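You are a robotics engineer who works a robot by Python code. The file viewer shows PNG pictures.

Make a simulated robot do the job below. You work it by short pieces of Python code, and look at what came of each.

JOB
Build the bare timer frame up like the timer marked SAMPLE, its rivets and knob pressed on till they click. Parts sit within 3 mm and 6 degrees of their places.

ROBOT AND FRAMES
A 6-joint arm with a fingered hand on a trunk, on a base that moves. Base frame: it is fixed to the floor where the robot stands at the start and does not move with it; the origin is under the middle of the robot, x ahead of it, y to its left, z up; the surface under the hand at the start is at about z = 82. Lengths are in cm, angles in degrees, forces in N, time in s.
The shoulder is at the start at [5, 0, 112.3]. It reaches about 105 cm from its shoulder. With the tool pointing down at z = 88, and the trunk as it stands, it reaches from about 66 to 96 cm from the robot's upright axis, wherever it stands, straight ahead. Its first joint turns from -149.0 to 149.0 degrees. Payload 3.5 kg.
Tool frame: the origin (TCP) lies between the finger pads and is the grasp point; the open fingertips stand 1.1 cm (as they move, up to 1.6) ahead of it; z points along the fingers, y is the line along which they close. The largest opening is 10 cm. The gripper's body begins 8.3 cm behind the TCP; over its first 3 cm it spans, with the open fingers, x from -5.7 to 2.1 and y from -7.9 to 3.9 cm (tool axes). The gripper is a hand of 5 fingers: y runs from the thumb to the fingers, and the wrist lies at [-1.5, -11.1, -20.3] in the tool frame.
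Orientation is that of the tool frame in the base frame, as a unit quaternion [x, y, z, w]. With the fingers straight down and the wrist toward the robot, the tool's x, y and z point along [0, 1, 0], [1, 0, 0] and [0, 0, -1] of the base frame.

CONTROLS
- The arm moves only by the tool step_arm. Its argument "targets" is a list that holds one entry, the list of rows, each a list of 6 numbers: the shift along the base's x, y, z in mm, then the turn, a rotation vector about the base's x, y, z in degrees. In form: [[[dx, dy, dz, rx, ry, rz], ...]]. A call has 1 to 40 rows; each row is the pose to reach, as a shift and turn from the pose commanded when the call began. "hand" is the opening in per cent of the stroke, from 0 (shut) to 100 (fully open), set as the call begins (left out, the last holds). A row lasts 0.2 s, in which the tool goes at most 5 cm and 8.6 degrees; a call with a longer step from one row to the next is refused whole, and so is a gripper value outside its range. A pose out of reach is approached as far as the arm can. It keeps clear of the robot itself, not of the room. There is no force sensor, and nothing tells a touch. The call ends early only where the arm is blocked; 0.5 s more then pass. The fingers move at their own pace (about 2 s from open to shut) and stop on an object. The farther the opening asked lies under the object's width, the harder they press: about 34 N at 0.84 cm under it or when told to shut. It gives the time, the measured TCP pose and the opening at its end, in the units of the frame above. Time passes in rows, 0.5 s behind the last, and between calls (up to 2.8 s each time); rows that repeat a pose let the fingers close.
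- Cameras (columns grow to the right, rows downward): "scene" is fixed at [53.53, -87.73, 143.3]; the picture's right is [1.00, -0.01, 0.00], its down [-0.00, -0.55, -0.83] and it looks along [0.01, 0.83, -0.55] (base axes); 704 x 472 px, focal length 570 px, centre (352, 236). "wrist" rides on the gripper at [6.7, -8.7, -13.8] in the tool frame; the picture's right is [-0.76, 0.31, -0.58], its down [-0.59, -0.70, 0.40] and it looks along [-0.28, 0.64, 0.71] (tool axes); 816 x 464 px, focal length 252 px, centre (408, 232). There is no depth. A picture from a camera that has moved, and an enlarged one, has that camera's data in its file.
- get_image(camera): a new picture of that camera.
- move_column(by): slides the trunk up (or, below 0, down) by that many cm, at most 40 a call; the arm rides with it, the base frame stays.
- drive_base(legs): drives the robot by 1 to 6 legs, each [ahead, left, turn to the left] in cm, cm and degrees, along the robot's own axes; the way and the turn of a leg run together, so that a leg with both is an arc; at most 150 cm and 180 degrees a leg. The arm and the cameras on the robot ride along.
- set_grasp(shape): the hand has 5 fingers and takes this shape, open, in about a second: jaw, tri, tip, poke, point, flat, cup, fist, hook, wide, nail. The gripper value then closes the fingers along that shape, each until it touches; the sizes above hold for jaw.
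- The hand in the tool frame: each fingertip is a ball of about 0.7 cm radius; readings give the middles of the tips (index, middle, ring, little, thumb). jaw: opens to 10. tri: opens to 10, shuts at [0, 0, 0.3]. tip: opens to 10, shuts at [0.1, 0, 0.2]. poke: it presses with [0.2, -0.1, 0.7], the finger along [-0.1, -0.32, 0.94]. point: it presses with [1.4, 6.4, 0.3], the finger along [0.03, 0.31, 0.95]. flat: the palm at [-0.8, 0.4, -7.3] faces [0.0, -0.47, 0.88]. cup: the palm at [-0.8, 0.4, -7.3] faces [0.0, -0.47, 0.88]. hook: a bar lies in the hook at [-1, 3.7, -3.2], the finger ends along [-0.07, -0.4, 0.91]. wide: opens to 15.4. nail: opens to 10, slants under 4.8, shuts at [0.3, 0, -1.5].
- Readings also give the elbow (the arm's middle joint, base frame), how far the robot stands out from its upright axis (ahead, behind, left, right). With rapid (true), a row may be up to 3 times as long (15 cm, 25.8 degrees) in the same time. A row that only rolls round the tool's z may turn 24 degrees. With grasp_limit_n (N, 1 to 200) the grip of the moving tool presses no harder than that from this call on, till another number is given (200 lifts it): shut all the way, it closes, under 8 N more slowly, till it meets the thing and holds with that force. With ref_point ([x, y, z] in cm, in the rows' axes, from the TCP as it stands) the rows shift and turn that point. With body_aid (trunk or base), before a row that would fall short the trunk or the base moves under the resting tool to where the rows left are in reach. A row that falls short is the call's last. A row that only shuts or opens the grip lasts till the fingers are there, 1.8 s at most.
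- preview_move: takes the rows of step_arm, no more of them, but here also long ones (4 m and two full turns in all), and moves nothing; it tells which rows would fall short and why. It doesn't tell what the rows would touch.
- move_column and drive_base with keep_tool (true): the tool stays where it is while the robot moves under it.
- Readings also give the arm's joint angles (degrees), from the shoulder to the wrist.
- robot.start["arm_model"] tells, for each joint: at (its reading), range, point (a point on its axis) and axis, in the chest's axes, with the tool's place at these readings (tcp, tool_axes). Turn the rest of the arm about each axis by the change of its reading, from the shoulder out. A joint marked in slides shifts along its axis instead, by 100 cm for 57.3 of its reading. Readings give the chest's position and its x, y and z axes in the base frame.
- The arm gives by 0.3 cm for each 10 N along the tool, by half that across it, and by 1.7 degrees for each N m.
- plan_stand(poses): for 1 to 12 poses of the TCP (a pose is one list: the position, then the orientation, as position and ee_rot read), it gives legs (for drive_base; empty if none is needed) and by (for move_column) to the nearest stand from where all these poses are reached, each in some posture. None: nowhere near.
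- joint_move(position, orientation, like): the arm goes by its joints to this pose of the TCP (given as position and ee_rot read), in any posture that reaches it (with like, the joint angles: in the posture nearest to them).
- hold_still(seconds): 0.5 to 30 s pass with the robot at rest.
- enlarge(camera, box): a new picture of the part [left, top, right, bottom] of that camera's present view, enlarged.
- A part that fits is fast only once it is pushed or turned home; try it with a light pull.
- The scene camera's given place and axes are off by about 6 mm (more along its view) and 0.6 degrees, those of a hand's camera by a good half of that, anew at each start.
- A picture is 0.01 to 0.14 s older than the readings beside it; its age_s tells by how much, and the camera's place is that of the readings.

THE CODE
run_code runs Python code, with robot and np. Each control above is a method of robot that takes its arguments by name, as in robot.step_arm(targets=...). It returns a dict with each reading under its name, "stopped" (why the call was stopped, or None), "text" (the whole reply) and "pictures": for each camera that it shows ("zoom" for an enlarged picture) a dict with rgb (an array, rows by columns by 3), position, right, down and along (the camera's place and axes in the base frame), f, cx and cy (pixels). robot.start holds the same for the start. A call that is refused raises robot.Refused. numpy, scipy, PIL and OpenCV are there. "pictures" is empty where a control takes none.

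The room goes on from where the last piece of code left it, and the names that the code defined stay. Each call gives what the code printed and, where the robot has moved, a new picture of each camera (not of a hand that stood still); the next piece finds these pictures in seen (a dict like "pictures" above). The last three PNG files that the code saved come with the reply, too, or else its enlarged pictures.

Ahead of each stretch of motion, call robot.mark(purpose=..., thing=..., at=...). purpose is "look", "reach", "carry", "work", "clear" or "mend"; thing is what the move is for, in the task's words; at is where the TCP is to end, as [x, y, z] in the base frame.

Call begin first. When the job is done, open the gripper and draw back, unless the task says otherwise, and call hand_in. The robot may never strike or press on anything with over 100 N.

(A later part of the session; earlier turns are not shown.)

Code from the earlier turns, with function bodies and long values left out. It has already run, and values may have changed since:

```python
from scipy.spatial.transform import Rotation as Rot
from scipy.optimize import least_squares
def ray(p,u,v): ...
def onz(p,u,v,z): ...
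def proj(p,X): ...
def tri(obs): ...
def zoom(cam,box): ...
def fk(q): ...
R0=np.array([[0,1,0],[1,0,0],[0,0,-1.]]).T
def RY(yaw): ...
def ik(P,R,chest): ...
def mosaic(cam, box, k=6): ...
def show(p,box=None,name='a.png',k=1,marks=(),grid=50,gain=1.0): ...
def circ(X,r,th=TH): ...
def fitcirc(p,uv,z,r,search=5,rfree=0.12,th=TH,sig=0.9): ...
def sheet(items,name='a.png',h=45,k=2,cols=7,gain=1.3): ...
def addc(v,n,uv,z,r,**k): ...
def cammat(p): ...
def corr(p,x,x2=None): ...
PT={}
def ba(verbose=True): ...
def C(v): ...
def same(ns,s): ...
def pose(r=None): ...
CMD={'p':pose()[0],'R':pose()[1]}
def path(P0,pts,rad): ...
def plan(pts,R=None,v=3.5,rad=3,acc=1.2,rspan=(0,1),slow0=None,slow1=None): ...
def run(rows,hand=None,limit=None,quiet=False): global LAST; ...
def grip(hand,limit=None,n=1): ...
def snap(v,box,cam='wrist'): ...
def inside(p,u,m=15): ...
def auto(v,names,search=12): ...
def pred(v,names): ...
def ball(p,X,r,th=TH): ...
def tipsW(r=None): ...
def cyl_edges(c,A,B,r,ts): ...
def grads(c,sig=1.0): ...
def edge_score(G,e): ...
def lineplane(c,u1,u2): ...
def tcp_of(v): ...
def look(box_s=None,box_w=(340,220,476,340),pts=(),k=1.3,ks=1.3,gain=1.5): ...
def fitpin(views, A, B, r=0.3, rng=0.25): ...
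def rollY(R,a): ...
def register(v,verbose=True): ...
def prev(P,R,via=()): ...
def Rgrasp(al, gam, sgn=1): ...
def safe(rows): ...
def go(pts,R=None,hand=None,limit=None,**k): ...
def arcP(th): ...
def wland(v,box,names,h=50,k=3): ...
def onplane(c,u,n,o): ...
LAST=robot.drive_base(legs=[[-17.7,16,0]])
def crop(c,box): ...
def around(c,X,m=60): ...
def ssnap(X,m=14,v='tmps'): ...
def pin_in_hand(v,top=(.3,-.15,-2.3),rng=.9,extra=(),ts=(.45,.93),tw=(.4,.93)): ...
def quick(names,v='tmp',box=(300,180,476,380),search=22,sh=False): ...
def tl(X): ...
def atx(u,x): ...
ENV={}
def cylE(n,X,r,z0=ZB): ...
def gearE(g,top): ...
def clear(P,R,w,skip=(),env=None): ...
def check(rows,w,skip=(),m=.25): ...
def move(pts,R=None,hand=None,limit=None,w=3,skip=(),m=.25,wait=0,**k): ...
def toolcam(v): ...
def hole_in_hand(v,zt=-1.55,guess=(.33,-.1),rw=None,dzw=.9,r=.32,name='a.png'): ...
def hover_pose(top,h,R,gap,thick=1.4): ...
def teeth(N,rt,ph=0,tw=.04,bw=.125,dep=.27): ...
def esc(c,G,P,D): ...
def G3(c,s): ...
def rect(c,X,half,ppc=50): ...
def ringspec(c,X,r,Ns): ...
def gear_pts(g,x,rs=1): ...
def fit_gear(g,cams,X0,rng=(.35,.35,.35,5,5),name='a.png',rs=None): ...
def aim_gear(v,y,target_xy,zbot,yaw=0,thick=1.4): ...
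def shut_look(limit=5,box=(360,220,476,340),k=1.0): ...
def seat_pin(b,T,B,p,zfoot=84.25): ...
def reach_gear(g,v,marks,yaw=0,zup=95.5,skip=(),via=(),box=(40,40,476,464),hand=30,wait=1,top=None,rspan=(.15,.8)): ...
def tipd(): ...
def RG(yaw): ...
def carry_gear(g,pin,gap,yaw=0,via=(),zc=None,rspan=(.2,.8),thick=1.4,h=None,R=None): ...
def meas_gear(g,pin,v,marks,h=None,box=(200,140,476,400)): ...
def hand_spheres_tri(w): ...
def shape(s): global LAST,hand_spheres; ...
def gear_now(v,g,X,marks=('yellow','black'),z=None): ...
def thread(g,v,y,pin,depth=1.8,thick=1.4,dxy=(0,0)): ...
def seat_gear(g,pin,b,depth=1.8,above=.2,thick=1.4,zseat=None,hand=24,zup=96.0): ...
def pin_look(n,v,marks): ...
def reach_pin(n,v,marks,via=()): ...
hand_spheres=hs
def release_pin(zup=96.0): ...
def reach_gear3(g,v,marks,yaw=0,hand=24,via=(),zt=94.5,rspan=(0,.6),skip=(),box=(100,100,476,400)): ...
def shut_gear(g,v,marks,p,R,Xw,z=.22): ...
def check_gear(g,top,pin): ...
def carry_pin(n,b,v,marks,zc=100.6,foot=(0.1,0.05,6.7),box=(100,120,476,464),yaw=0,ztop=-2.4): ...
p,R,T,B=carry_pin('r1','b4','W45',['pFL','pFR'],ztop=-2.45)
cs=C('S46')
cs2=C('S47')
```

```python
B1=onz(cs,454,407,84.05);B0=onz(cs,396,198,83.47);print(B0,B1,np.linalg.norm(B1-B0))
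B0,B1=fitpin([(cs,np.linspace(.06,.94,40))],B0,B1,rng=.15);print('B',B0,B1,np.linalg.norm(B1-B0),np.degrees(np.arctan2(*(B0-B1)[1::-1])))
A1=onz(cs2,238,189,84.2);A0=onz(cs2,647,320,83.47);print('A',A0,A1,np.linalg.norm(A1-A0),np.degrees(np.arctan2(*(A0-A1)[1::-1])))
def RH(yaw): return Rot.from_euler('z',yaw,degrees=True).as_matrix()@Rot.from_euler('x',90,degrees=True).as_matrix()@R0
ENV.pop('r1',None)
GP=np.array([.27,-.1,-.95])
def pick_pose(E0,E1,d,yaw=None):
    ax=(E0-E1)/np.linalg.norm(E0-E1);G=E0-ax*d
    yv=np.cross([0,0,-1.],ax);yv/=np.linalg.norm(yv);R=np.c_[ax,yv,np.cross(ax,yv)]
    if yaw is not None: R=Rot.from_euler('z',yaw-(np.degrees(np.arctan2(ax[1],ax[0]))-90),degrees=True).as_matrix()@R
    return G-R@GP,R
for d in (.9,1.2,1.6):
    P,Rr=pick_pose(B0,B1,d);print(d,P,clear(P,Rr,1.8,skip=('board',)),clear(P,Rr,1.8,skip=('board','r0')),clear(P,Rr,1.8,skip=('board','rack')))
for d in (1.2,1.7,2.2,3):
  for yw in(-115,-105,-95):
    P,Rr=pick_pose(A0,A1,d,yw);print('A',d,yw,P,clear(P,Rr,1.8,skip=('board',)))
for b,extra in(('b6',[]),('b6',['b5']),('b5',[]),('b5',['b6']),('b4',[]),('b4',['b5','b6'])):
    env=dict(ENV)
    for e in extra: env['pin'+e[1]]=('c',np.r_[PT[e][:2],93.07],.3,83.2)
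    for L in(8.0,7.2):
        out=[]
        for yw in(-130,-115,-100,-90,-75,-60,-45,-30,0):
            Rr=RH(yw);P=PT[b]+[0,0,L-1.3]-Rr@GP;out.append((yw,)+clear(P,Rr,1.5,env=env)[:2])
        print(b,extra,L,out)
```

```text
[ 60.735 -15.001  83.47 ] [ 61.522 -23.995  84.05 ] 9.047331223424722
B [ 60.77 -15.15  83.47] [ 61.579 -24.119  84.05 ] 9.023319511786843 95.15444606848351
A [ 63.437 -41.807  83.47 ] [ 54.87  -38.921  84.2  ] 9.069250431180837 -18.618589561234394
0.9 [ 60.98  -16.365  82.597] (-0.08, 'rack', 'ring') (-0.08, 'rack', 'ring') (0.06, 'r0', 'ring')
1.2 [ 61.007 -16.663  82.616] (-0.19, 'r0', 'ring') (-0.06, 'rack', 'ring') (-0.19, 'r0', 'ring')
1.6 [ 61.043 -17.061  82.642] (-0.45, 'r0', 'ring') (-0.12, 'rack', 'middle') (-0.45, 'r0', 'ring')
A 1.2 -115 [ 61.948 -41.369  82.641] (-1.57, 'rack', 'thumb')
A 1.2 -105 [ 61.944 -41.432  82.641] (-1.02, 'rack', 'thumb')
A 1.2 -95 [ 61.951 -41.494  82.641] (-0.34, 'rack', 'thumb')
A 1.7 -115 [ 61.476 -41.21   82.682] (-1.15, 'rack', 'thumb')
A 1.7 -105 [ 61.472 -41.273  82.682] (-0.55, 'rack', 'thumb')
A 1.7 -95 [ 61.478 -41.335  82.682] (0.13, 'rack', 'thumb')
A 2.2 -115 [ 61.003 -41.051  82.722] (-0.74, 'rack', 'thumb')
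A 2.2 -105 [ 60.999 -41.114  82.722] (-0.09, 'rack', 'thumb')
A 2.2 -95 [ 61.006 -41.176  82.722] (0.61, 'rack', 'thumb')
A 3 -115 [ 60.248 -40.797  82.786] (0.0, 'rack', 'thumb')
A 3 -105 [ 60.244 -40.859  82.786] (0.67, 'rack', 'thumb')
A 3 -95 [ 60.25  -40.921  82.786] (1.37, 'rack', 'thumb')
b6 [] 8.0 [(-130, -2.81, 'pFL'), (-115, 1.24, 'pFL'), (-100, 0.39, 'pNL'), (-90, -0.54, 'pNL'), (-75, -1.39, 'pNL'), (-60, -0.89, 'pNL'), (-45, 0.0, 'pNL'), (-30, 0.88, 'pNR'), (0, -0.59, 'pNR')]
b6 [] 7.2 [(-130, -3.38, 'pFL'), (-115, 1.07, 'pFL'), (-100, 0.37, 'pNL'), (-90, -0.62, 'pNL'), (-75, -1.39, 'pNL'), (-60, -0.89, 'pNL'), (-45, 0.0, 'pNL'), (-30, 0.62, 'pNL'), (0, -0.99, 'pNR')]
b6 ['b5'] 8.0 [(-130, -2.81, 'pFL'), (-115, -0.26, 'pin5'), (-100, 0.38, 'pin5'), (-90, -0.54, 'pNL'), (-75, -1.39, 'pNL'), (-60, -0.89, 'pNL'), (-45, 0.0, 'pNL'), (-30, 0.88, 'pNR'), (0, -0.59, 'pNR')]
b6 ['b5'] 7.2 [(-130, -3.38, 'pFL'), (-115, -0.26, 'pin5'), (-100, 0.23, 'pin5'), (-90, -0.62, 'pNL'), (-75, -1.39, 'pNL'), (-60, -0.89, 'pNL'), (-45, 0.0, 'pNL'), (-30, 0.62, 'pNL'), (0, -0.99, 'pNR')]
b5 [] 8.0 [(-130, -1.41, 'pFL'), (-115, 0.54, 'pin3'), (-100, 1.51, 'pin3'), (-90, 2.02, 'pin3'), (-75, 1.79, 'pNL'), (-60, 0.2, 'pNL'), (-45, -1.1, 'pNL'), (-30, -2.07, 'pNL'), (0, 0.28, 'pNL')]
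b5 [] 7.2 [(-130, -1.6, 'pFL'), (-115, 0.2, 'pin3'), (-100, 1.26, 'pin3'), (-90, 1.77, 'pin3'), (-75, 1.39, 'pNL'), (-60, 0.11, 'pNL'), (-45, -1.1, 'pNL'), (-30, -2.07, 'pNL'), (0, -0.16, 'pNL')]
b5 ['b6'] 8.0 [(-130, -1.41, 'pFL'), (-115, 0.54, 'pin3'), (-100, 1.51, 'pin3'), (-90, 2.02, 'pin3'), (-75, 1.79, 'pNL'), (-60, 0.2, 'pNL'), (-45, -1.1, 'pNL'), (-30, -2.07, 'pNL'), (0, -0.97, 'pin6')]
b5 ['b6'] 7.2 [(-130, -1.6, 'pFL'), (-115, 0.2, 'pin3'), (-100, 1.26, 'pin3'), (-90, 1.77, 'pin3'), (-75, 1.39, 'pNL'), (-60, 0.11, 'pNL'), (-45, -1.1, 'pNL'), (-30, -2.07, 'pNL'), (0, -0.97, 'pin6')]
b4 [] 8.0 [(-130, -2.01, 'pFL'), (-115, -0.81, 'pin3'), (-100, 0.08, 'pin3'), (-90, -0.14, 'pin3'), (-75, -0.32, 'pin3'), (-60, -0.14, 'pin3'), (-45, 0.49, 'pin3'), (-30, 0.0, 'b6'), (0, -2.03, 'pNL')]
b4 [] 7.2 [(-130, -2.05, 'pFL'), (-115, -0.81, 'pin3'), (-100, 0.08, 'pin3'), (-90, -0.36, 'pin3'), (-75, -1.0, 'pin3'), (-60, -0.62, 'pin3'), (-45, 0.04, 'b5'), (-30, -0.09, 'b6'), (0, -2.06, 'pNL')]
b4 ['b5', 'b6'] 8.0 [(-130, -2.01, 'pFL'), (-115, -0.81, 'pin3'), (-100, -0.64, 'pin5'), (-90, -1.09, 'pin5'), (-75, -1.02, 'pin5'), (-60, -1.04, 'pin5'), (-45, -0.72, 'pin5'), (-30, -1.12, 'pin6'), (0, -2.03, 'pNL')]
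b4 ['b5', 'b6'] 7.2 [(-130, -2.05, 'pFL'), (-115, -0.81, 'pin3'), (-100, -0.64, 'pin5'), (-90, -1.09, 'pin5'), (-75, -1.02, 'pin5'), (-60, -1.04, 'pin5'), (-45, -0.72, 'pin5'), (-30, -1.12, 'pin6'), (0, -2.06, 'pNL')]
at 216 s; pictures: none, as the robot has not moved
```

```python
chest=np.array(LAST['chest position']);print(chest,LAST['joint angles'],ik(*pose(),chest))
def ikall(P,R,chest,n=12):
    out=[];rs=np.random.RandomState(0)
    def f(x):
        q=[x[0],x[1],0,x[2],x[3],x[4],x[5]];T=fk(q)
        return np.r_[T[:3,3]+chest-P,20*Rot.from_matrix(T[:3,:3]@R.T).as_rotvec()]
    for i in range(n):
        s=least_squares(f,[0,100,8,rs.uniform(-150,150),rs.uniform(-90,90),rs.uniform(-150,150)])
        if s.cost<1e-4:
            x=s.x.copy();x[3:]=(x[3:]+180)%360-180
            if abs(x[0])<147 and x[2]>-15 and not any(np.abs(x-o).max()<1 for o in out): out.append(x)
    return [np.round(o,0).tolist() for o in out]
for b,yw in(('b4',-45),('b5',-90),('b6',-110)):
    P=PT[b]+[0,0,7.2]-RH(yw)@GP;print(b,yw,P,ikall(P,RH(yw),chest))
for yw in(-30,-45,-60):
    P=PT['r0']-[0,0,.8]-RH(yw)@GP;print('r0',yw,clear(P,RH(yw),1.5,skip=('r0',)),ikall(P,RH(yw),chest))
def pitch(R,a): return R@Rot.from_euler('y',a,degrees=True).as_matrix()
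for yw in(-10,-5,0,5,10):
  row=[]
  for a in(0,-4,-8,-12):
    P,Rr=pick_pose(B0,B1,.9,yw);G=P+Rr@GP;Rr=pitch(Rr,-a);P=G-Rr@GP;row.append((a,round(float(np.degrees(np.arcsin(Rr[2,0]))),1))+clear(P,Rr,1.8,skip=('board',))[:2])
  print('B',yw,row)
for L in(7.3,7.7):
  print([(yw,)+clear(PT['b4']+[0,0,L]-RH(yw)@GP,RH(yw),1.5)[:3] for yw in(-110,-100,-90,-80,-70,-60,-50,-45,-40,-35,-30)])
```

```text
[-18.6   -9.93 112.26] [-9.8, 92.8, 0.0, 3.4, -6.8, -56.4, 11.3] (array([ -9.566,  92.628,   3.405,  -6.716, -56.179,  11.239]), np.float64(3.403185275314039e-28))
b4 -45 [51.436  1.293 94.259] [[-6.0, 66.0, -0.0, -4.0, 24.0, 94.0], [-6.0, 66.0, -0.0, 176.0, -24.0, -86.0]]
b5 -90 [49.308 -2.562 94.904] [[-23.0, 68.0, 1.0, 78.0, 63.0, 25.0], [-23.0, 68.0, 1.0, -102.0, -63.0, -155.0]]
b6 -110 [51.54  -6.363 95.549] [[-23.0, 71.0, 5.0, 87.0, 80.0, 19.0], [-23.0, 71.0, 5.0, -93.0, -80.0, -161.0]]
r0 -30 (-0.04, 'rack', 'little') [[20.0, 70.0, 11.0, -70.0, 46.0, 152.0], [20.0, 70.0, 11.0, 110.0, -46.0, -28.0]]
r0 -45 (0.54, 'rack', 'little') [[15.0, 69.0, 9.0, -50.0, 31.0, 136.0], [15.0, 69.0, 9.0, 129.0, -31.0, -44.0]]
r0 -60 (0.86, 'black', 'little') [[10.0, 68.0, 8.0, -8.0, 22.0, 98.0], [10.0, 68.0, 8.0, 172.0, -22.0, -82.0]]
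B -10 [(0, -3.7, -0.23, 'rack'), (-4, 0.3, -0.39, 'rack'), (-8, 4.3, -0.53, 'rack'), (-12, 8.3, -0.66, 'rack')]
B -5 [(0, -3.7, -0.08, 'rack'), (-4, 0.3, -0.29, 'rack'), (-8, 4.3, -0.5, 'rack'), (-12, 8.3, -0.72, 'rack')]
B 0 [(0, -3.7, -0.08, 'rack'), (-4, 0.3, -0.29, 'rack'), (-8, 4.3, -0.51, 'rack'), (-12, 8.3, -0.74, 'rack')]
B 5 [(0, -3.7, -0.08, 'rack'), (-4, 0.3, -0.32, 'r0'), (-8, 4.3, -0.54, 'r0'), (-12, 8.3, -0.74, 'rack')]
B 10 [(0, -3.7, -0.08, 'rack'), (-4, 0.3, -0.29, 'rack'), (-8, 4.3, -0.68, 'r0'), (-12, 8.3, -0.91, 'r0')]
[(-110, -0.52, 'pin3', 'ring'), (-100, 0.08, 'pin3', 'ring'), (-90, 0.32, 'pin3', 'thumb'), (-80, 0.24, 'pin3', 'thumb'), (-70, 0.3, 'pin3', 'thumb'), (-60, 0.43, 'pin3', 'thumb'), (-50, 0.68, 'pin3', 'thumb'), (-45, 0.87, 'pin3', 'thumb'), (-40, 1.09, 'pin3', 'thumb'), (-35, 0.8, 'b6', 'little'), (-30, 0.38, 'b6', 'little')]
[(-110, -0.52, 'pin3', 'ring'), (-100, 0.08, 'pin3', 'ring'), (-90, 0.67, 'pin3', 'thumb'), (-80, 0.63, 'pin3', 'thumb'), (-70, 0.69, 'pin3', 'thumb'), (-60, 0.83, 'pin3', 'thumb'), (-50, 1.02, 'pin3', 'thumb'), (-45, 1.18, 'pin3', 'thumb'), (-40, 1.37, 'pin3', 'thumb'), (-35, 1.06, 'b6', 'little'), (-30, 0.69, 'b6', 'little')]
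at 216 s; pictures: none, as the robot has not moved
```

```python
def pick2(E0,E1,d,yw,a):
    P,Rr=pick_pose(E0,E1,d,yw);G=P+Rr@GP;Rr=pitch(Rr,a);return G-Rr@GP,Rr
for yw in(-5,0,5):
  row=[]
  for a in(4,6,8,10):
    P,Rr=pick2(B0,B1,.95,yw,a);row.append((a,round(float(np.degrees(np.arcsin(Rr[2,0]))),1),clear(P,Rr,1.6,skip=('board','r0')),min(clear(P+[0,0,dz],Rr,1.6,env={'r0':ENV['r0']}) for dz in np.arange(0,9,.5))))
  print('B',yw,row)
from scipy.spatial.transform import Slerp
def track(poses,q0,chest,n=12):
    x=np.array(q0,float);out=[]
    for (Pa,Ra),(Pb,Rb) in zip(poses[:-1],poses[1:]):
        sl=Slerp([0,1],Rot.from_matrix([Ra,Rb]))
        for t in np.linspace(0,1,n+1)[1:]:
            P=Pa+(Pb-Pa)*t;Rr=sl(t).as_matrix()
            def f(x):
                T=fk([x[0],x[1],0,x[2],x[3],x[4],x[5]]);return np.r_[T[:3,3]+chest-P,20*Rot.from_matrix(T[:3,:3]@Rr.T).as_rotvec()]
            x=least_squares(f,x).x;out.append(x)
    return np.array(out)
PB,RB=pick2(B0,B1,.95,2,7)
Pi=PT['b4']+[0,0,9.0]-RH(-88)@GP
Q=track([(PB,RB),(PB+[0,0,20],RB),(Pi+[0,0,7],RH(-88)),(Pi-[0,0,1.4],RH(-88))],[5,85,8,0,-55,0],chest,6);print(np.round(Q))
def rowsto(poses):
    return [np.r_[(P-CMD['p'])*10,np.degrees(Rot.from_matrix(Rr@CMD['R'].T).as_rotvec())] for P,Rr in poses]
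rows=rowsto([(PB+[0,0,12],RB),(PB,RB),(PB+[0,0,20],RB),(Pi+[0,0,7],RH(-88)),(Pi-[0,0,1.4],RH(-88))])
print(robot.preview_move(targets=[np.round(rows,2).tolist()])['text'])
```

```text
B -5 [(4, 0.3, (-0.29, 'rack', 'ring'), (0.08, 'r0', 'ring')), (6, 2.3, (-0.39, 'rack', 'ring'), (0.12, 'r0', 'ring')), (8, 4.3, (-0.5, 'rack', 'ring'), (0.2, 'r0', 'ring')), (10, 6.3, (-0.61, 'rack', 'ring'), (0.31, 'r0', 'ring'))]
B 0 [(4, 0.3, (-0.29, 'rack', 'ring'), (-0.2, 'r0', 'ring')), (6, 2.3, (-0.39, 'rack', 'ring'), (-0.23, 'r0', 'ring')), (8, 4.3, (-0.5, 'rack', 'ring'), (-0.2, 'r0', 'ring')), (10, 6.3, (-0.62, 'rack', 'ring'), (-0.13, 'r0', 'ring'))]
B 5 [(4, 0.3, (-0.29, 'rack', 'ring'), (-0.35, 'r0', 'ring')), (6, 2.3, (-0.39, 'rack', 'ring'), (-0.48, 'r0', 'ring')), (8, 4.3, (-0.5, 'rack', 'ring'), (-0.55, 'r0', 'ring')), (10, 6.3, (-0.62, 'rack', 'ring'), (-0.54, 'r0', 'ring'))]
[[   8.   84.    9.   12.  -49.  -14.]
 [   8.   87.    9.   11.  -52.  -14.]
 [   8.   90.    9.   11.  -55.  -13.]
 [   8.   93.    9.   11.  -58.  -12.]
 [   8.   96.   10.   10.  -61.  -12.]
 [   8.   99.   10.   10.  -63.  -11.]
 [   8.   97.    6.   13.  -50.    3.]
 [   5.   94.    3.   10.  -34.   23.]
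 [  -1.   89.    0.  -17.  -19.   65.]
 [  -8.   84.   -1.  -78.  -22.  141.]
 [ -17.   80.   -0.  -96.  -41.  176.]
 [ -25.   78.    1.  -97.  -61.  194.]
 [ -25.   76.    2.  -98.  -61.  196.]
 [ -25.   75.    2.  -99.  -61.  198.]
 [ -25.   73.    2.  -99.  -62.  199.]
 [ -25.   72.    2. -100.  -62.  201.]
 [ -25.   70.    2. -101.  -62.  203.]
 [ -25.   69.    3. -102.  -62.  204.]]
would fall short: row 4, 5 (row 4: joint 3 at its end (1 is at the shoulder); short by 9.4 cm and 58.0 degrees; another posture of the arm reaches the last pose; with body_aid the robot looks for a place from which the rows are in reach)
fingertips at the last pose, as now bent (base frame): [[50.0, 0.2, 95.2], [47.1, 2.0, 93.8], [46.4, 2.4, 92.3], [45.6, 2.1, 91.4], [50.0, 1.3, 94.9]]
at 216 s; pictures: scene, wrist
```

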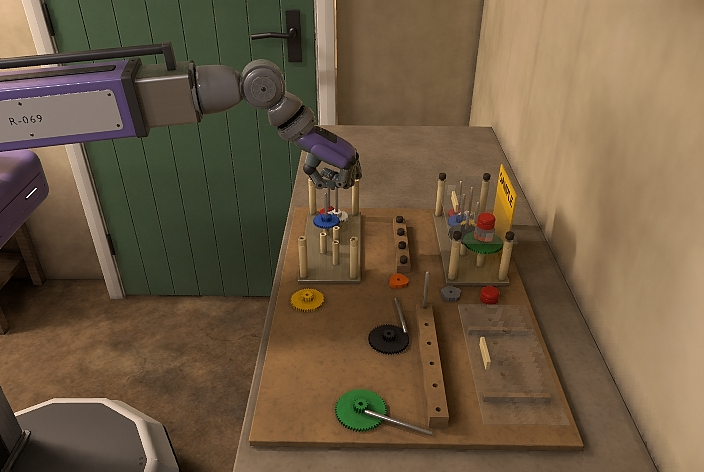

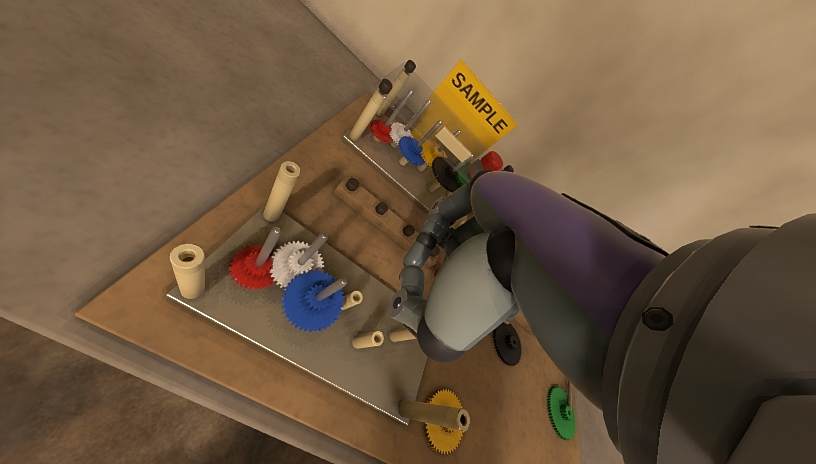

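```python
for yw in(-12,-8,-4,0,5):
  row=[]
  for a in(-4,-7,-10,-13):
    P,Rr=pick2(B0,B1,.9,yw,a);row.append((a,round(float(np.degrees(np.arcsin(Rr[2,0]))),1),clear(P,Rr,1.6,skip=('board','r0'))[:2],min(clear(P+[0,0,dz],Rr,1.6,env={'r0':ENV['r0']}) for dz in np.arange(0,9,.5))[0]))
  print('B',yw,row)
for b,extra,L in(('b6',['b4'],7.6),('b6',['b4'],6.3),('b5',['b4'],6.3),('b5',['b4','b6'],6.3),('b5',['b4','b6'],7.6),('b4',['b6'],7.6)):
    env=dict(ENV)
    for e in extra: env['pin'+e[1]]=('c',np.r_[PT[e][:2],93.07],.3,83.2)
    print(b,extra,L,[(yw,)+clear(PT[b]+[0,0,L]-RH(yw)@GP,RH(yw),1.5,env=env)[:2] for yw in(-120,-115,-110,-105,-100,-90,-80,-70)])
print(ENV['r0'],ENV['pFL'])
```

```text
B -12 [(-4, -7.7, (-0.16, 'rack'), 0.49), (-7, -10.7, (-0.04, 'rack'), 0.61), (-10, -13.7, (0.08, 'rack'), 0.8), (-13, -16.7, (0.21, 'rack'), 1.0)]
B -8 [(-4, -7.7, (0.03, 'rack'), 0.4), (-7, -10.7, (0.15, 'rack'), 0.59), (-10, -13.7, (0.28, 'rack'), 0.83), (-13, -16.7, (0.4, 'rack'), 1.0)]
B -4 [(-4, -7.7, (0.11, 'rack'), 0.36), (-7, -10.7, (0.24, 'rack'), 0.62), (-10, -13.7, (0.37, 'rack'), 0.84), (-13, -16.7, (0.49, 'rack'), 0.88)]
B 0 [(-4, -7.7, (0.11, 'rack'), 0.39), (-7, -10.7, (0.24, 'rack'), 0.61), (-10, -13.7, (0.37, 'rack'), 0.61), (-13, -16.7, (0.49, 'rack'), 0.71)]
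B 5 [(-4, -7.7, (0.11, 'rack'), 0.29), (-7, -10.7, (0.24, 'rack'), 0.28), (-10, -13.7, (0.38, 'rack'), 0.37), (-13, -16.7, (0.52, 'rack'), 0.56)]
b6 ['b4'] 7.6 [(-120, 0.14, 'pFL'), (-115, 1.54, 'pFL'), (-110, 1.55, 'pNL'), (-105, 1.18, 'pNL'), (-100, 0.81, 'pNL'), (-90, 0.23, 'pNL'), (-80, -0.83, 'pNL'), (-70, -1.17, 'pNL')]
b6 ['b4'] 6.3 [(-120, -0.38, 'pFL'), (-115, 0.69, 'pin4'), (-110, 1.07, 'pin4'), (-105, 0.81, 'pNL'), (-100, 0.37, 'pNL'), (-90, -0.62, 'pNL'), (-80, -1.15, 'pNL'), (-70, -1.17, 'pNL')]
b5 ['b4'] 6.3 [(-120, -0.05, 'pin3'), (-115, 0.33, 'pin3'), (-110, 0.7, 'pin3'), (-105, 1.04, 'pin3'), (-100, 1.35, 'pin3'), (-90, 1.87, 'pin3'), (-80, 1.96, 'pNL'), (-70, 1.16, 'pNL')]
b5 ['b4', 'b6'] 6.3 [(-120, -0.05, 'pin3'), (-115, 0.33, 'pin3'), (-110, 0.7, 'pin3'), (-105, 1.04, 'pin3'), (-100, 1.35, 'pin3'), (-90, 1.87, 'pin3'), (-80, 1.96, 'pNL'), (-70, 1.16, 'pNL')]
b5 ['b4', 'b6'] 7.6 [(-120, 0.94, 'pin3'), (-115, 1.2, 'pin3'), (-110, 1.48, 'pin3'), (-105, 1.76, 'pin3'), (-100, 2.03, 'pin3'), (-90, 2.51, 'pin3'), (-80, 2.37, 'pNL'), (-70, 1.38, 'pNL')]
b4 ['b6'] 7.6 [(-120, -1.14, 'pFL'), (-115, -0.81, 'pin3'), (-110, -0.52, 'pin3'), (-105, -0.22, 'pin3'), (-100, 0.08, 'pin3'), (-90, 0.58, 'pin3'), (-80, 0.53, 'pin3'), (-70, 0.6, 'pin3')]
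('c', array([ 64.75 , -19.685,  92.333]), 0.3, 83.2) ('c', array([45.743, 11.288, 91.874]), 0.7, 83.2)
at 216 s; pictures: none, as the robot has not moved
```

```python
p,R=tcp_of('W45');cs=ssnap([p+[7,-5,10],p-[7,5,1]],m=6)
ch=[(.7,3.9+.45*.1,-3.45,.85),(-1,3,-3,.85),(-2.75,2.3,-3.5,.85),(-4.1,1.4,-4.3,.8),(0,-2.85,-1.75,.88),(-4.9,2,-7.8,.9),(-3.05,2.8,-7.75,.92)]
show(cs,None,'a.png',k=1.8,gain=1.5,marks=[ball(cs,p+R@np.array(s[:3]),s[3]) for s in ch],grid=0)
hs=hand_spheres;hand_spheres=hand_spheres_tri
for g,b,extra in(('yellow','b4',['b5','b6']),('black','b5',['b4','b6']),('green','b6',['b4','b5'])):
    env=dict(ENV)
    for e in extra: env['pin'+e[1]]=('c',np.r_[PT[e][:2],93.07],.3,83.2)
    for ab in(.2,1,2):
        print(g,ab,[(yw,)+min(clear(PT[b]+[0,0,1.4+ab+dz]-RY(yw)@[-.07,.2,.37],RY(yw),2.4,skip=(b,),env=env) for dz in(0,.5,1,2,3))[:2] for yw in(-80,-60,-45,-30,-15,0,15,30,45)])
hand_spheres=hs
env=dict(ENV)
for e in('b4','b5'): env['pin'+e[1]]=('c',np.r_[PT[e][:2],93.07],.3,83.2)
print([(yw,)+clear(PT['b6']+[0,0,7.6]-RH(yw)@GP,RH(yw),1.5,env=env) for yw in(-110,-105,-100,-95,-90,-85)])
```

```text
yellow 0.2 [(-80, -0.57, 'pin5'), (-60, -0.92, 'pin3'), (-45, -0.57, 'pin3'), (-30, 0.03, 'pin5'), (-15, 0.26, 'pin5'), (0, -0.05, 'pin5'), (15, 0.16, 'pin5'), (30, 0.21, 'pin5'), (45, -0.78, 'pin5')]
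yellow 1 [(-80, -0.23, 'pin5'), (-60, -0.92, 'pin3'), (-45, -0.57, 'pin3'), (-30, 0.33, 'pin3'), (-15, 0.63, 'pin5'), (0, 0.5, 'pin5'), (15, 0.62, 'pin5'), (30, 0.22, 'pin5'), (45, -0.78, 'pin5')]
yellow 2 [(-80, 0.29, 'pin3'), (-60, -0.92, 'pin3'), (-45, -0.57, 'pin3'), (-30, 0.33, 'pin3'), (-15, 1.15, 'pin3'), (0, 1.42, 'pin5'), (15, 1.28, 'pin5'), (30, 0.31, 'pin5'), (45, -0.66, 'pin5')]
black 0.2 [(-80, -0.62, 'pin6'), (-60, -0.23, 'pin6'), (-45, -1.08, 'pin6'), (-30, -0.07, 'pin6'), (-15, -0.01, 'pin6'), (0, -0.2, 'pin6'), (15, 0.29, 'pin4'), (30, -0.68, 'pin4'), (45, -0.55, 'pin4')]
black 1 [(-80, -0.41, 'pin6'), (-60, -0.04, 'pin6'), (-45, -0.74, 'pin6'), (-30, -0.07, 'pin6'), (-15, 0.54, 'pin6'), (0, 0.44, 'pin6'), (15, 0.29, 'pin4'), (30, -0.6, 'pin4'), (45, -0.4, 'pin4')]
black 2 [(-80, 0.09, 'pin6'), (-60, 0.39, 'pin6'), (-45, -0.13, 'pin6'), (-30, 0.14, 'pin6'), (-15, 0.9, 'pin6'), (0, 1.14, 'pin4'), (15, 0.4, 'pin4'), (30, -0.11, 'pin4'), (45, 0.06, 'pin4')]
green 0.2 [(-80, 0.31, 'pin5'), (-60, -0.92, 'pin5'), (-45, -0.35, 'pin5'), (-30, 0.3, 'pNR'), (-15, 0.88, 'pNR'), (0, 1.55, 'pNR'), (15, 1.68, 'pNL'), (30, 1.29, 'pNL'), (45, 1.45, 'pNL')]
green 1 [(-80, 0.46, 'pin5'), (-60, -0.62, 'pin5'), (-45, -0.28, 'pin5'), (-30, 0.62, 'pin5'), (-15, 1.16, 'pNR'), (0, 1.76, 'pNR'), (15, 2.04, 'pNL'), (30, 1.67, 'pNL'), (45, 1.76, 'pNL')]
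green 2 [(-80, 0.72, 'pin5'), (-60, -0.12, 'pin5'), (-45, 0.02, 'pin5'), (-30, 0.72, 'pin5'), (-15, 1.55, 'pin5'), (0, 1.96, 'pNR'), (15, 2.4, 'pNR'), (30, 2.17, 'pNL'), (45, 2.23, 'pNL')]
[(-110, 0.06, 'pin5', 'ring'), (-105, 0.25, 'pin5', 'ring'), (-100, 0.49, 'pin5', 'ring'), (-95, 0.47, 'pNL', 'ring'), (-90, 0.23, 'pNL', 'ring'), (-85, -0.27, 'pNL', 'little')]
at 216 s; pictures: a.png
```

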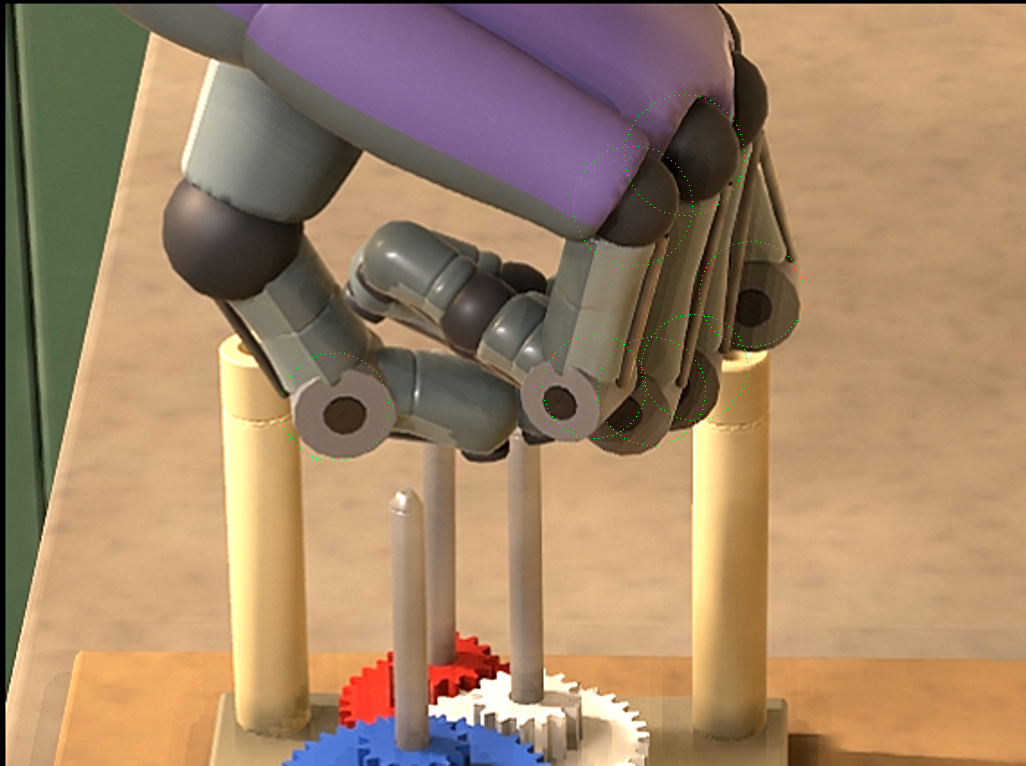

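```python
PB,RB=pick2(B0,B1,.9,2,-8)
robot.mark(purpose='mend',thing='pin lying on the black gear',at=PB.round(2).tolist())
move([np.r_[PB[:2],94.6],PB+[0,0,1.2]],RB,hand=16,rad=[3],w=1.6,skip=('board',),m=.3,slow1=(4,1.3),rspan=(0,.6))
p,R=quick(['orange','grey'],'W48',box=(200,100,476,400),sh=True);c=C('W48')
cs=ssnap([B0+[4,2,3],B1-[5,2,1]],m=8,v='S48')
b0,b1=fitpin([(c,np.linspace(.04,.5,30)),(C('S46'),np.linspace(.06,.94,40))],B0,B1,rng=.25);print(b0-B0,b1-B1,'end in tool',R.T@(b0-p))
u=proj(c,b0);show(c,[u[0]-200,u[1]-250,u[0]+300,u[1]+250],'a.png',k=1.8,gain=1.5,marks=list(cyl_edges(c,b0,b1,.3,np.linspace(.03,.97,60)))+[u],grid=0)
show(cs,None,'b.png',k=1.8,gain=1.5)
```

```text
clearance (0.48, 'r0', 'little', [61.0, -16.5, 83.9])
t 218.6 rows 13 pos [ 61.18 -16.52  83.79] err [ 0.213 -0.022 -0.062] rot err [ 0.082 -0.212 -0.105] w 1.49 tips [0.28, 1.47, -1.42] [-0.92, -1.12, -3.2] [0.36, -1.58, -1.48] stop None
W48 VN [ 0.002 -0.003  0.006 -0.075  0.054 -0.004] res {'orange': 0.5, 'grey': 0.5} tcp [ 61.068 -16.454  83.809] tcp-cmd [ 0.101  0.043 -0.043] rot [ 0.106 -0.045 -0.138]
[-0.022  0.247  0.   ] [ 0.001 -0.043  0.   ] end in tool [ 1.597 -0.269  0.019]
at 219 s; pictures: scene, wrist, c.png, a.png, b.png
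```

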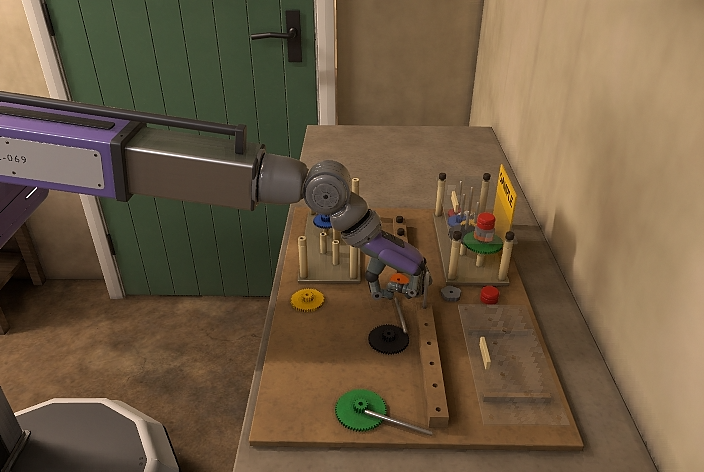

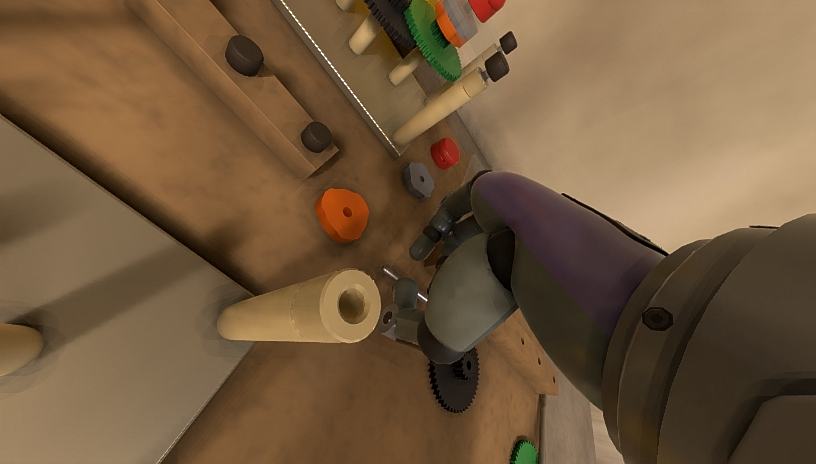

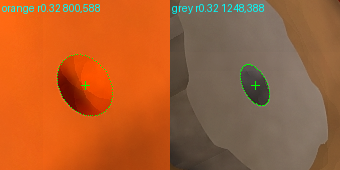

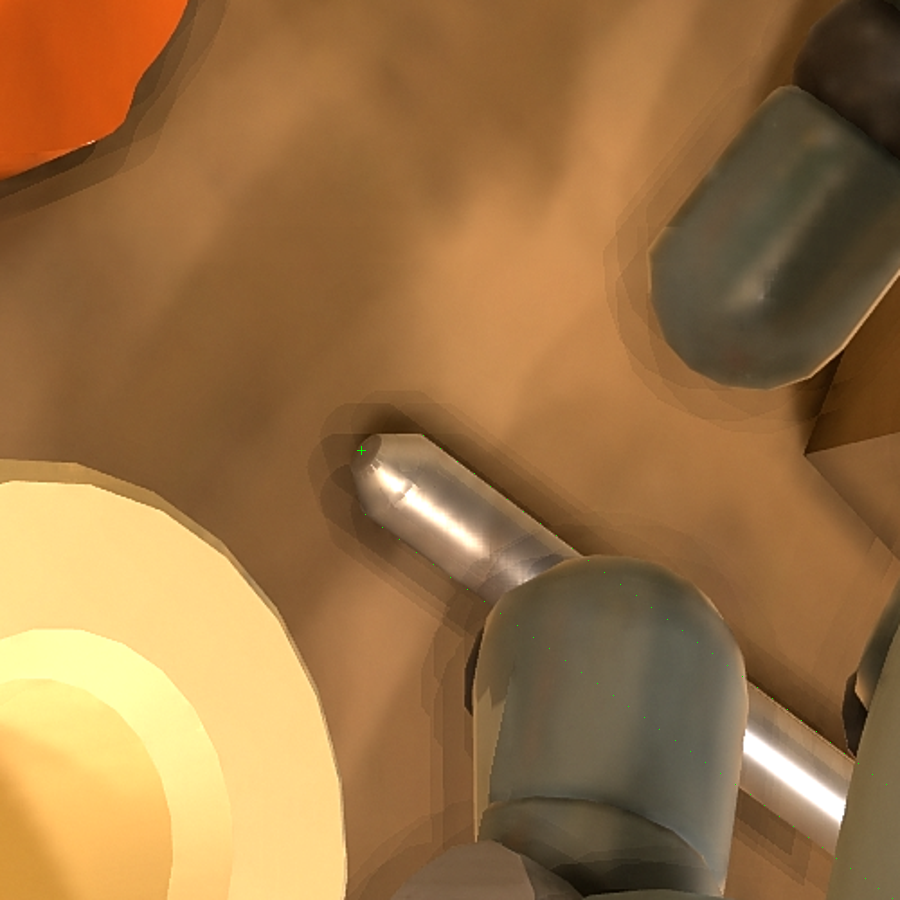

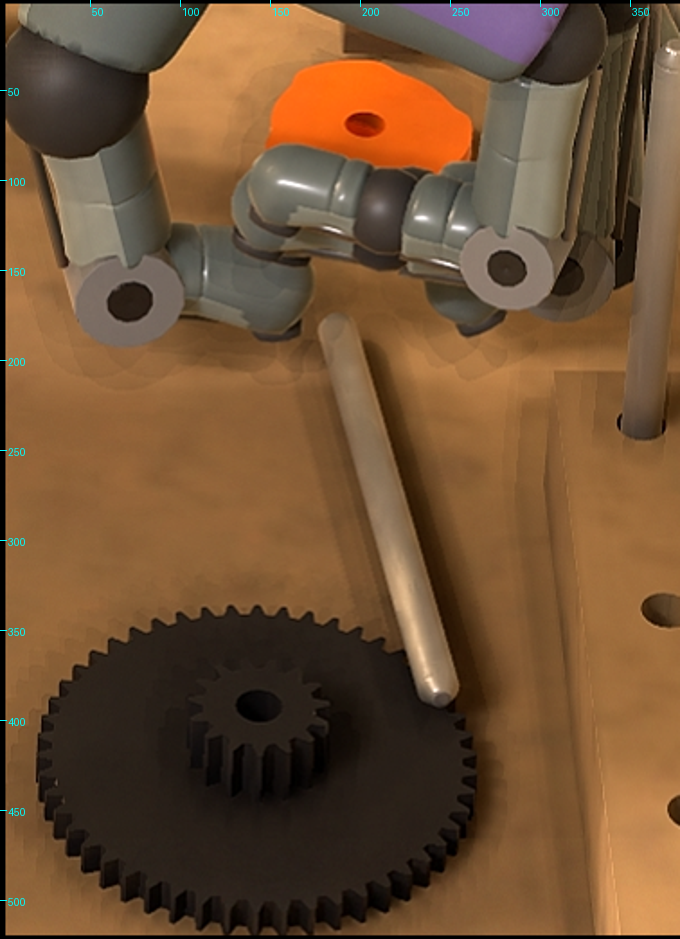

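```python
ax=(b0-b1)/np.linalg.norm(b0-b1);B0=b0-.05*ax;B1=B0-9.05*ax
PB,RB=pick2(B0,B1,.9,2,-8);PB=PB-[0,0,.08]
CMD['p']=p.copy();print(PB,clear(PB,RB,1.6,skip=('board',)),clear(PB,RB,1.6,env={'pNR':ENV['pNR']}))
robot.mark(purpose='mend',thing='pin lying on the black gear',at=PB.round(2).tolist())
move([PB],v=.55,w=1.6,skip=('board',),m=.1)
grip(0,limit=5);print(tipd())
p,R=quick(['orange','grey'],'W49',box=(200,100,476,400));c=C('W49');print('end in tool',R.T@(B0-p))
u=proj(c,B0);show(c,[u[0]-200,u[1]-250,u[0]+300,u[1]+250],'a.png',k=1.8,gain=1.5,marks=[u],grid=0)
cs=ssnap([B0+[4,2,3],B1-[5,2,1]],m=8,v='S49');show(cs,None,'b.png',k=1.8,gain=1.5,marks=[proj(cs,B0),proj(cs,B1)])
```

```text
[ 60.949 -16.299  82.573] (0.21, 'rack', 'ring') (2.41, 'pNR', 'flange')
clearance (0.21, 'rack', 'ring', [60.9, -16.3, 82.6])
t 219.7 rows 3 pos [ 60.95 -16.39  82.73] err [ 0.001 -0.091  0.157] rot err [ 0.164 -0.291 -0.097] w 1.61 tips [0.32, 1.69, -1.47] [-0.92, -1.12, -3.2] [0.36, -1.58, -1.48] stop None
t 221.1 rows 1 pos [ 61.04 -16.3   82.49] err [ 0.091 -0.001 -0.083] rot err [ 0.161 -0.113  0.048] w 0.02 tips [0.54, 0.6, -1.69] [-0.91, -1.16, -3.39] [0.32, -0.82, -1.61] stop None
1.4391664254004817
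W49 VN [ 0.006  0.009  0.014  0.005  0.017 -0.036] res {'orange': 0.2, 'grey': 0.4} tcp [ 60.932 -16.319  82.554] tcp-cmd [-0.017 -0.02  -0.019] rot [ 0.11  -0.155 -0.192]
end in tool [ 1.158 -0.134 -1.176]
at 221 s; pictures: scene, wrist, a.png, b.png
```

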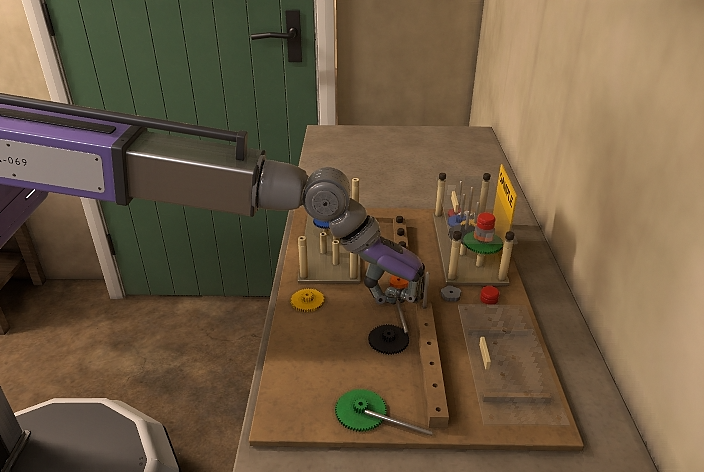

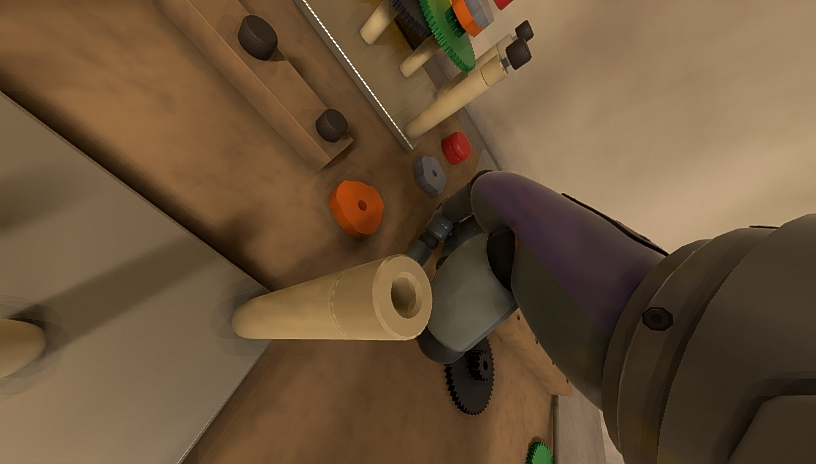

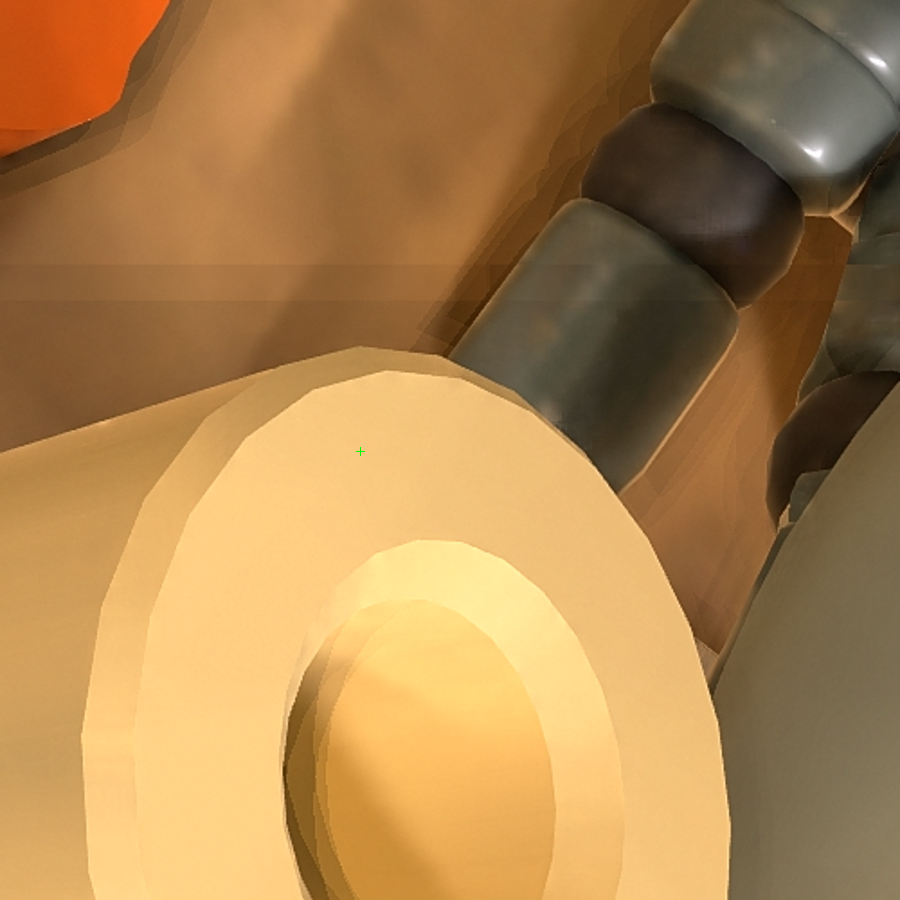

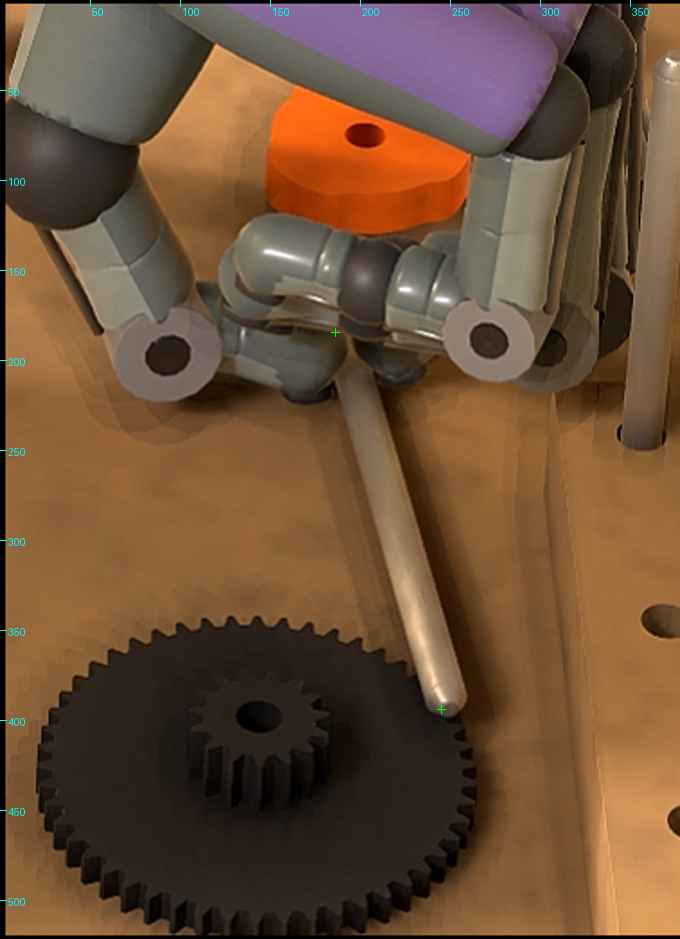

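```python
CMD['p']=p.copy()
robot.mark(purpose='mend',thing='pin lying on the black gear',at=(p+[0,0,2.5]).round(2).tolist())
move([p+[0,0,2.5]],v=.8,w=.4,skip=('board',),m=.1);print(tipd())
p,R=quick(['orange','grey'],'W50',box=(200,100,476,400));c=C('W50')
e=p+R@[1.16,-.13,-1.1]
u=proj(c,e);show(c,[u[0]-200,u[1]-250,u[0]+300,u[1]+250],'a.png',k=1.8,gain=1.5,marks=[u,proj(c,p+R@GP)],grid=0)
cs=ssnap([B0+[4,2,5],B1-[5,2,1]],m=8,v='S50');show(cs,None,'b.png',k=1.8,gain=1.5,marks=[proj(cs,e),proj(cs,B1),proj(cs,B1+[0,0,2.5])])
```

```text
clearance (0.19, 'rack', 'ring', [60.9, -16.3, 82.6])
t 222.4 rows 4 pos [ 60.93 -16.4   85.04] err [-0.002 -0.081 -0.014] rot err [ 0.082 -0.195  0.056] w 0.02 tips [0.67, 0.46, -1.81] [-0.82, -1.53, -4.54] [0.37, -0.74, -1.6] stop None
1.2546314199795892
W50 VN [-0.    -0.015  0.024 -0.054  0.058  0.038] res {'orange': 0.7, 'grey': 1.1} tcp [ 60.969 -16.314  85.011] tcp-cmd [ 0.037  0.005 -0.043] rot [ 0.03  -0.035 -0.251]
at 222 s; pictures: scene, wrist, a.png, b.png
```

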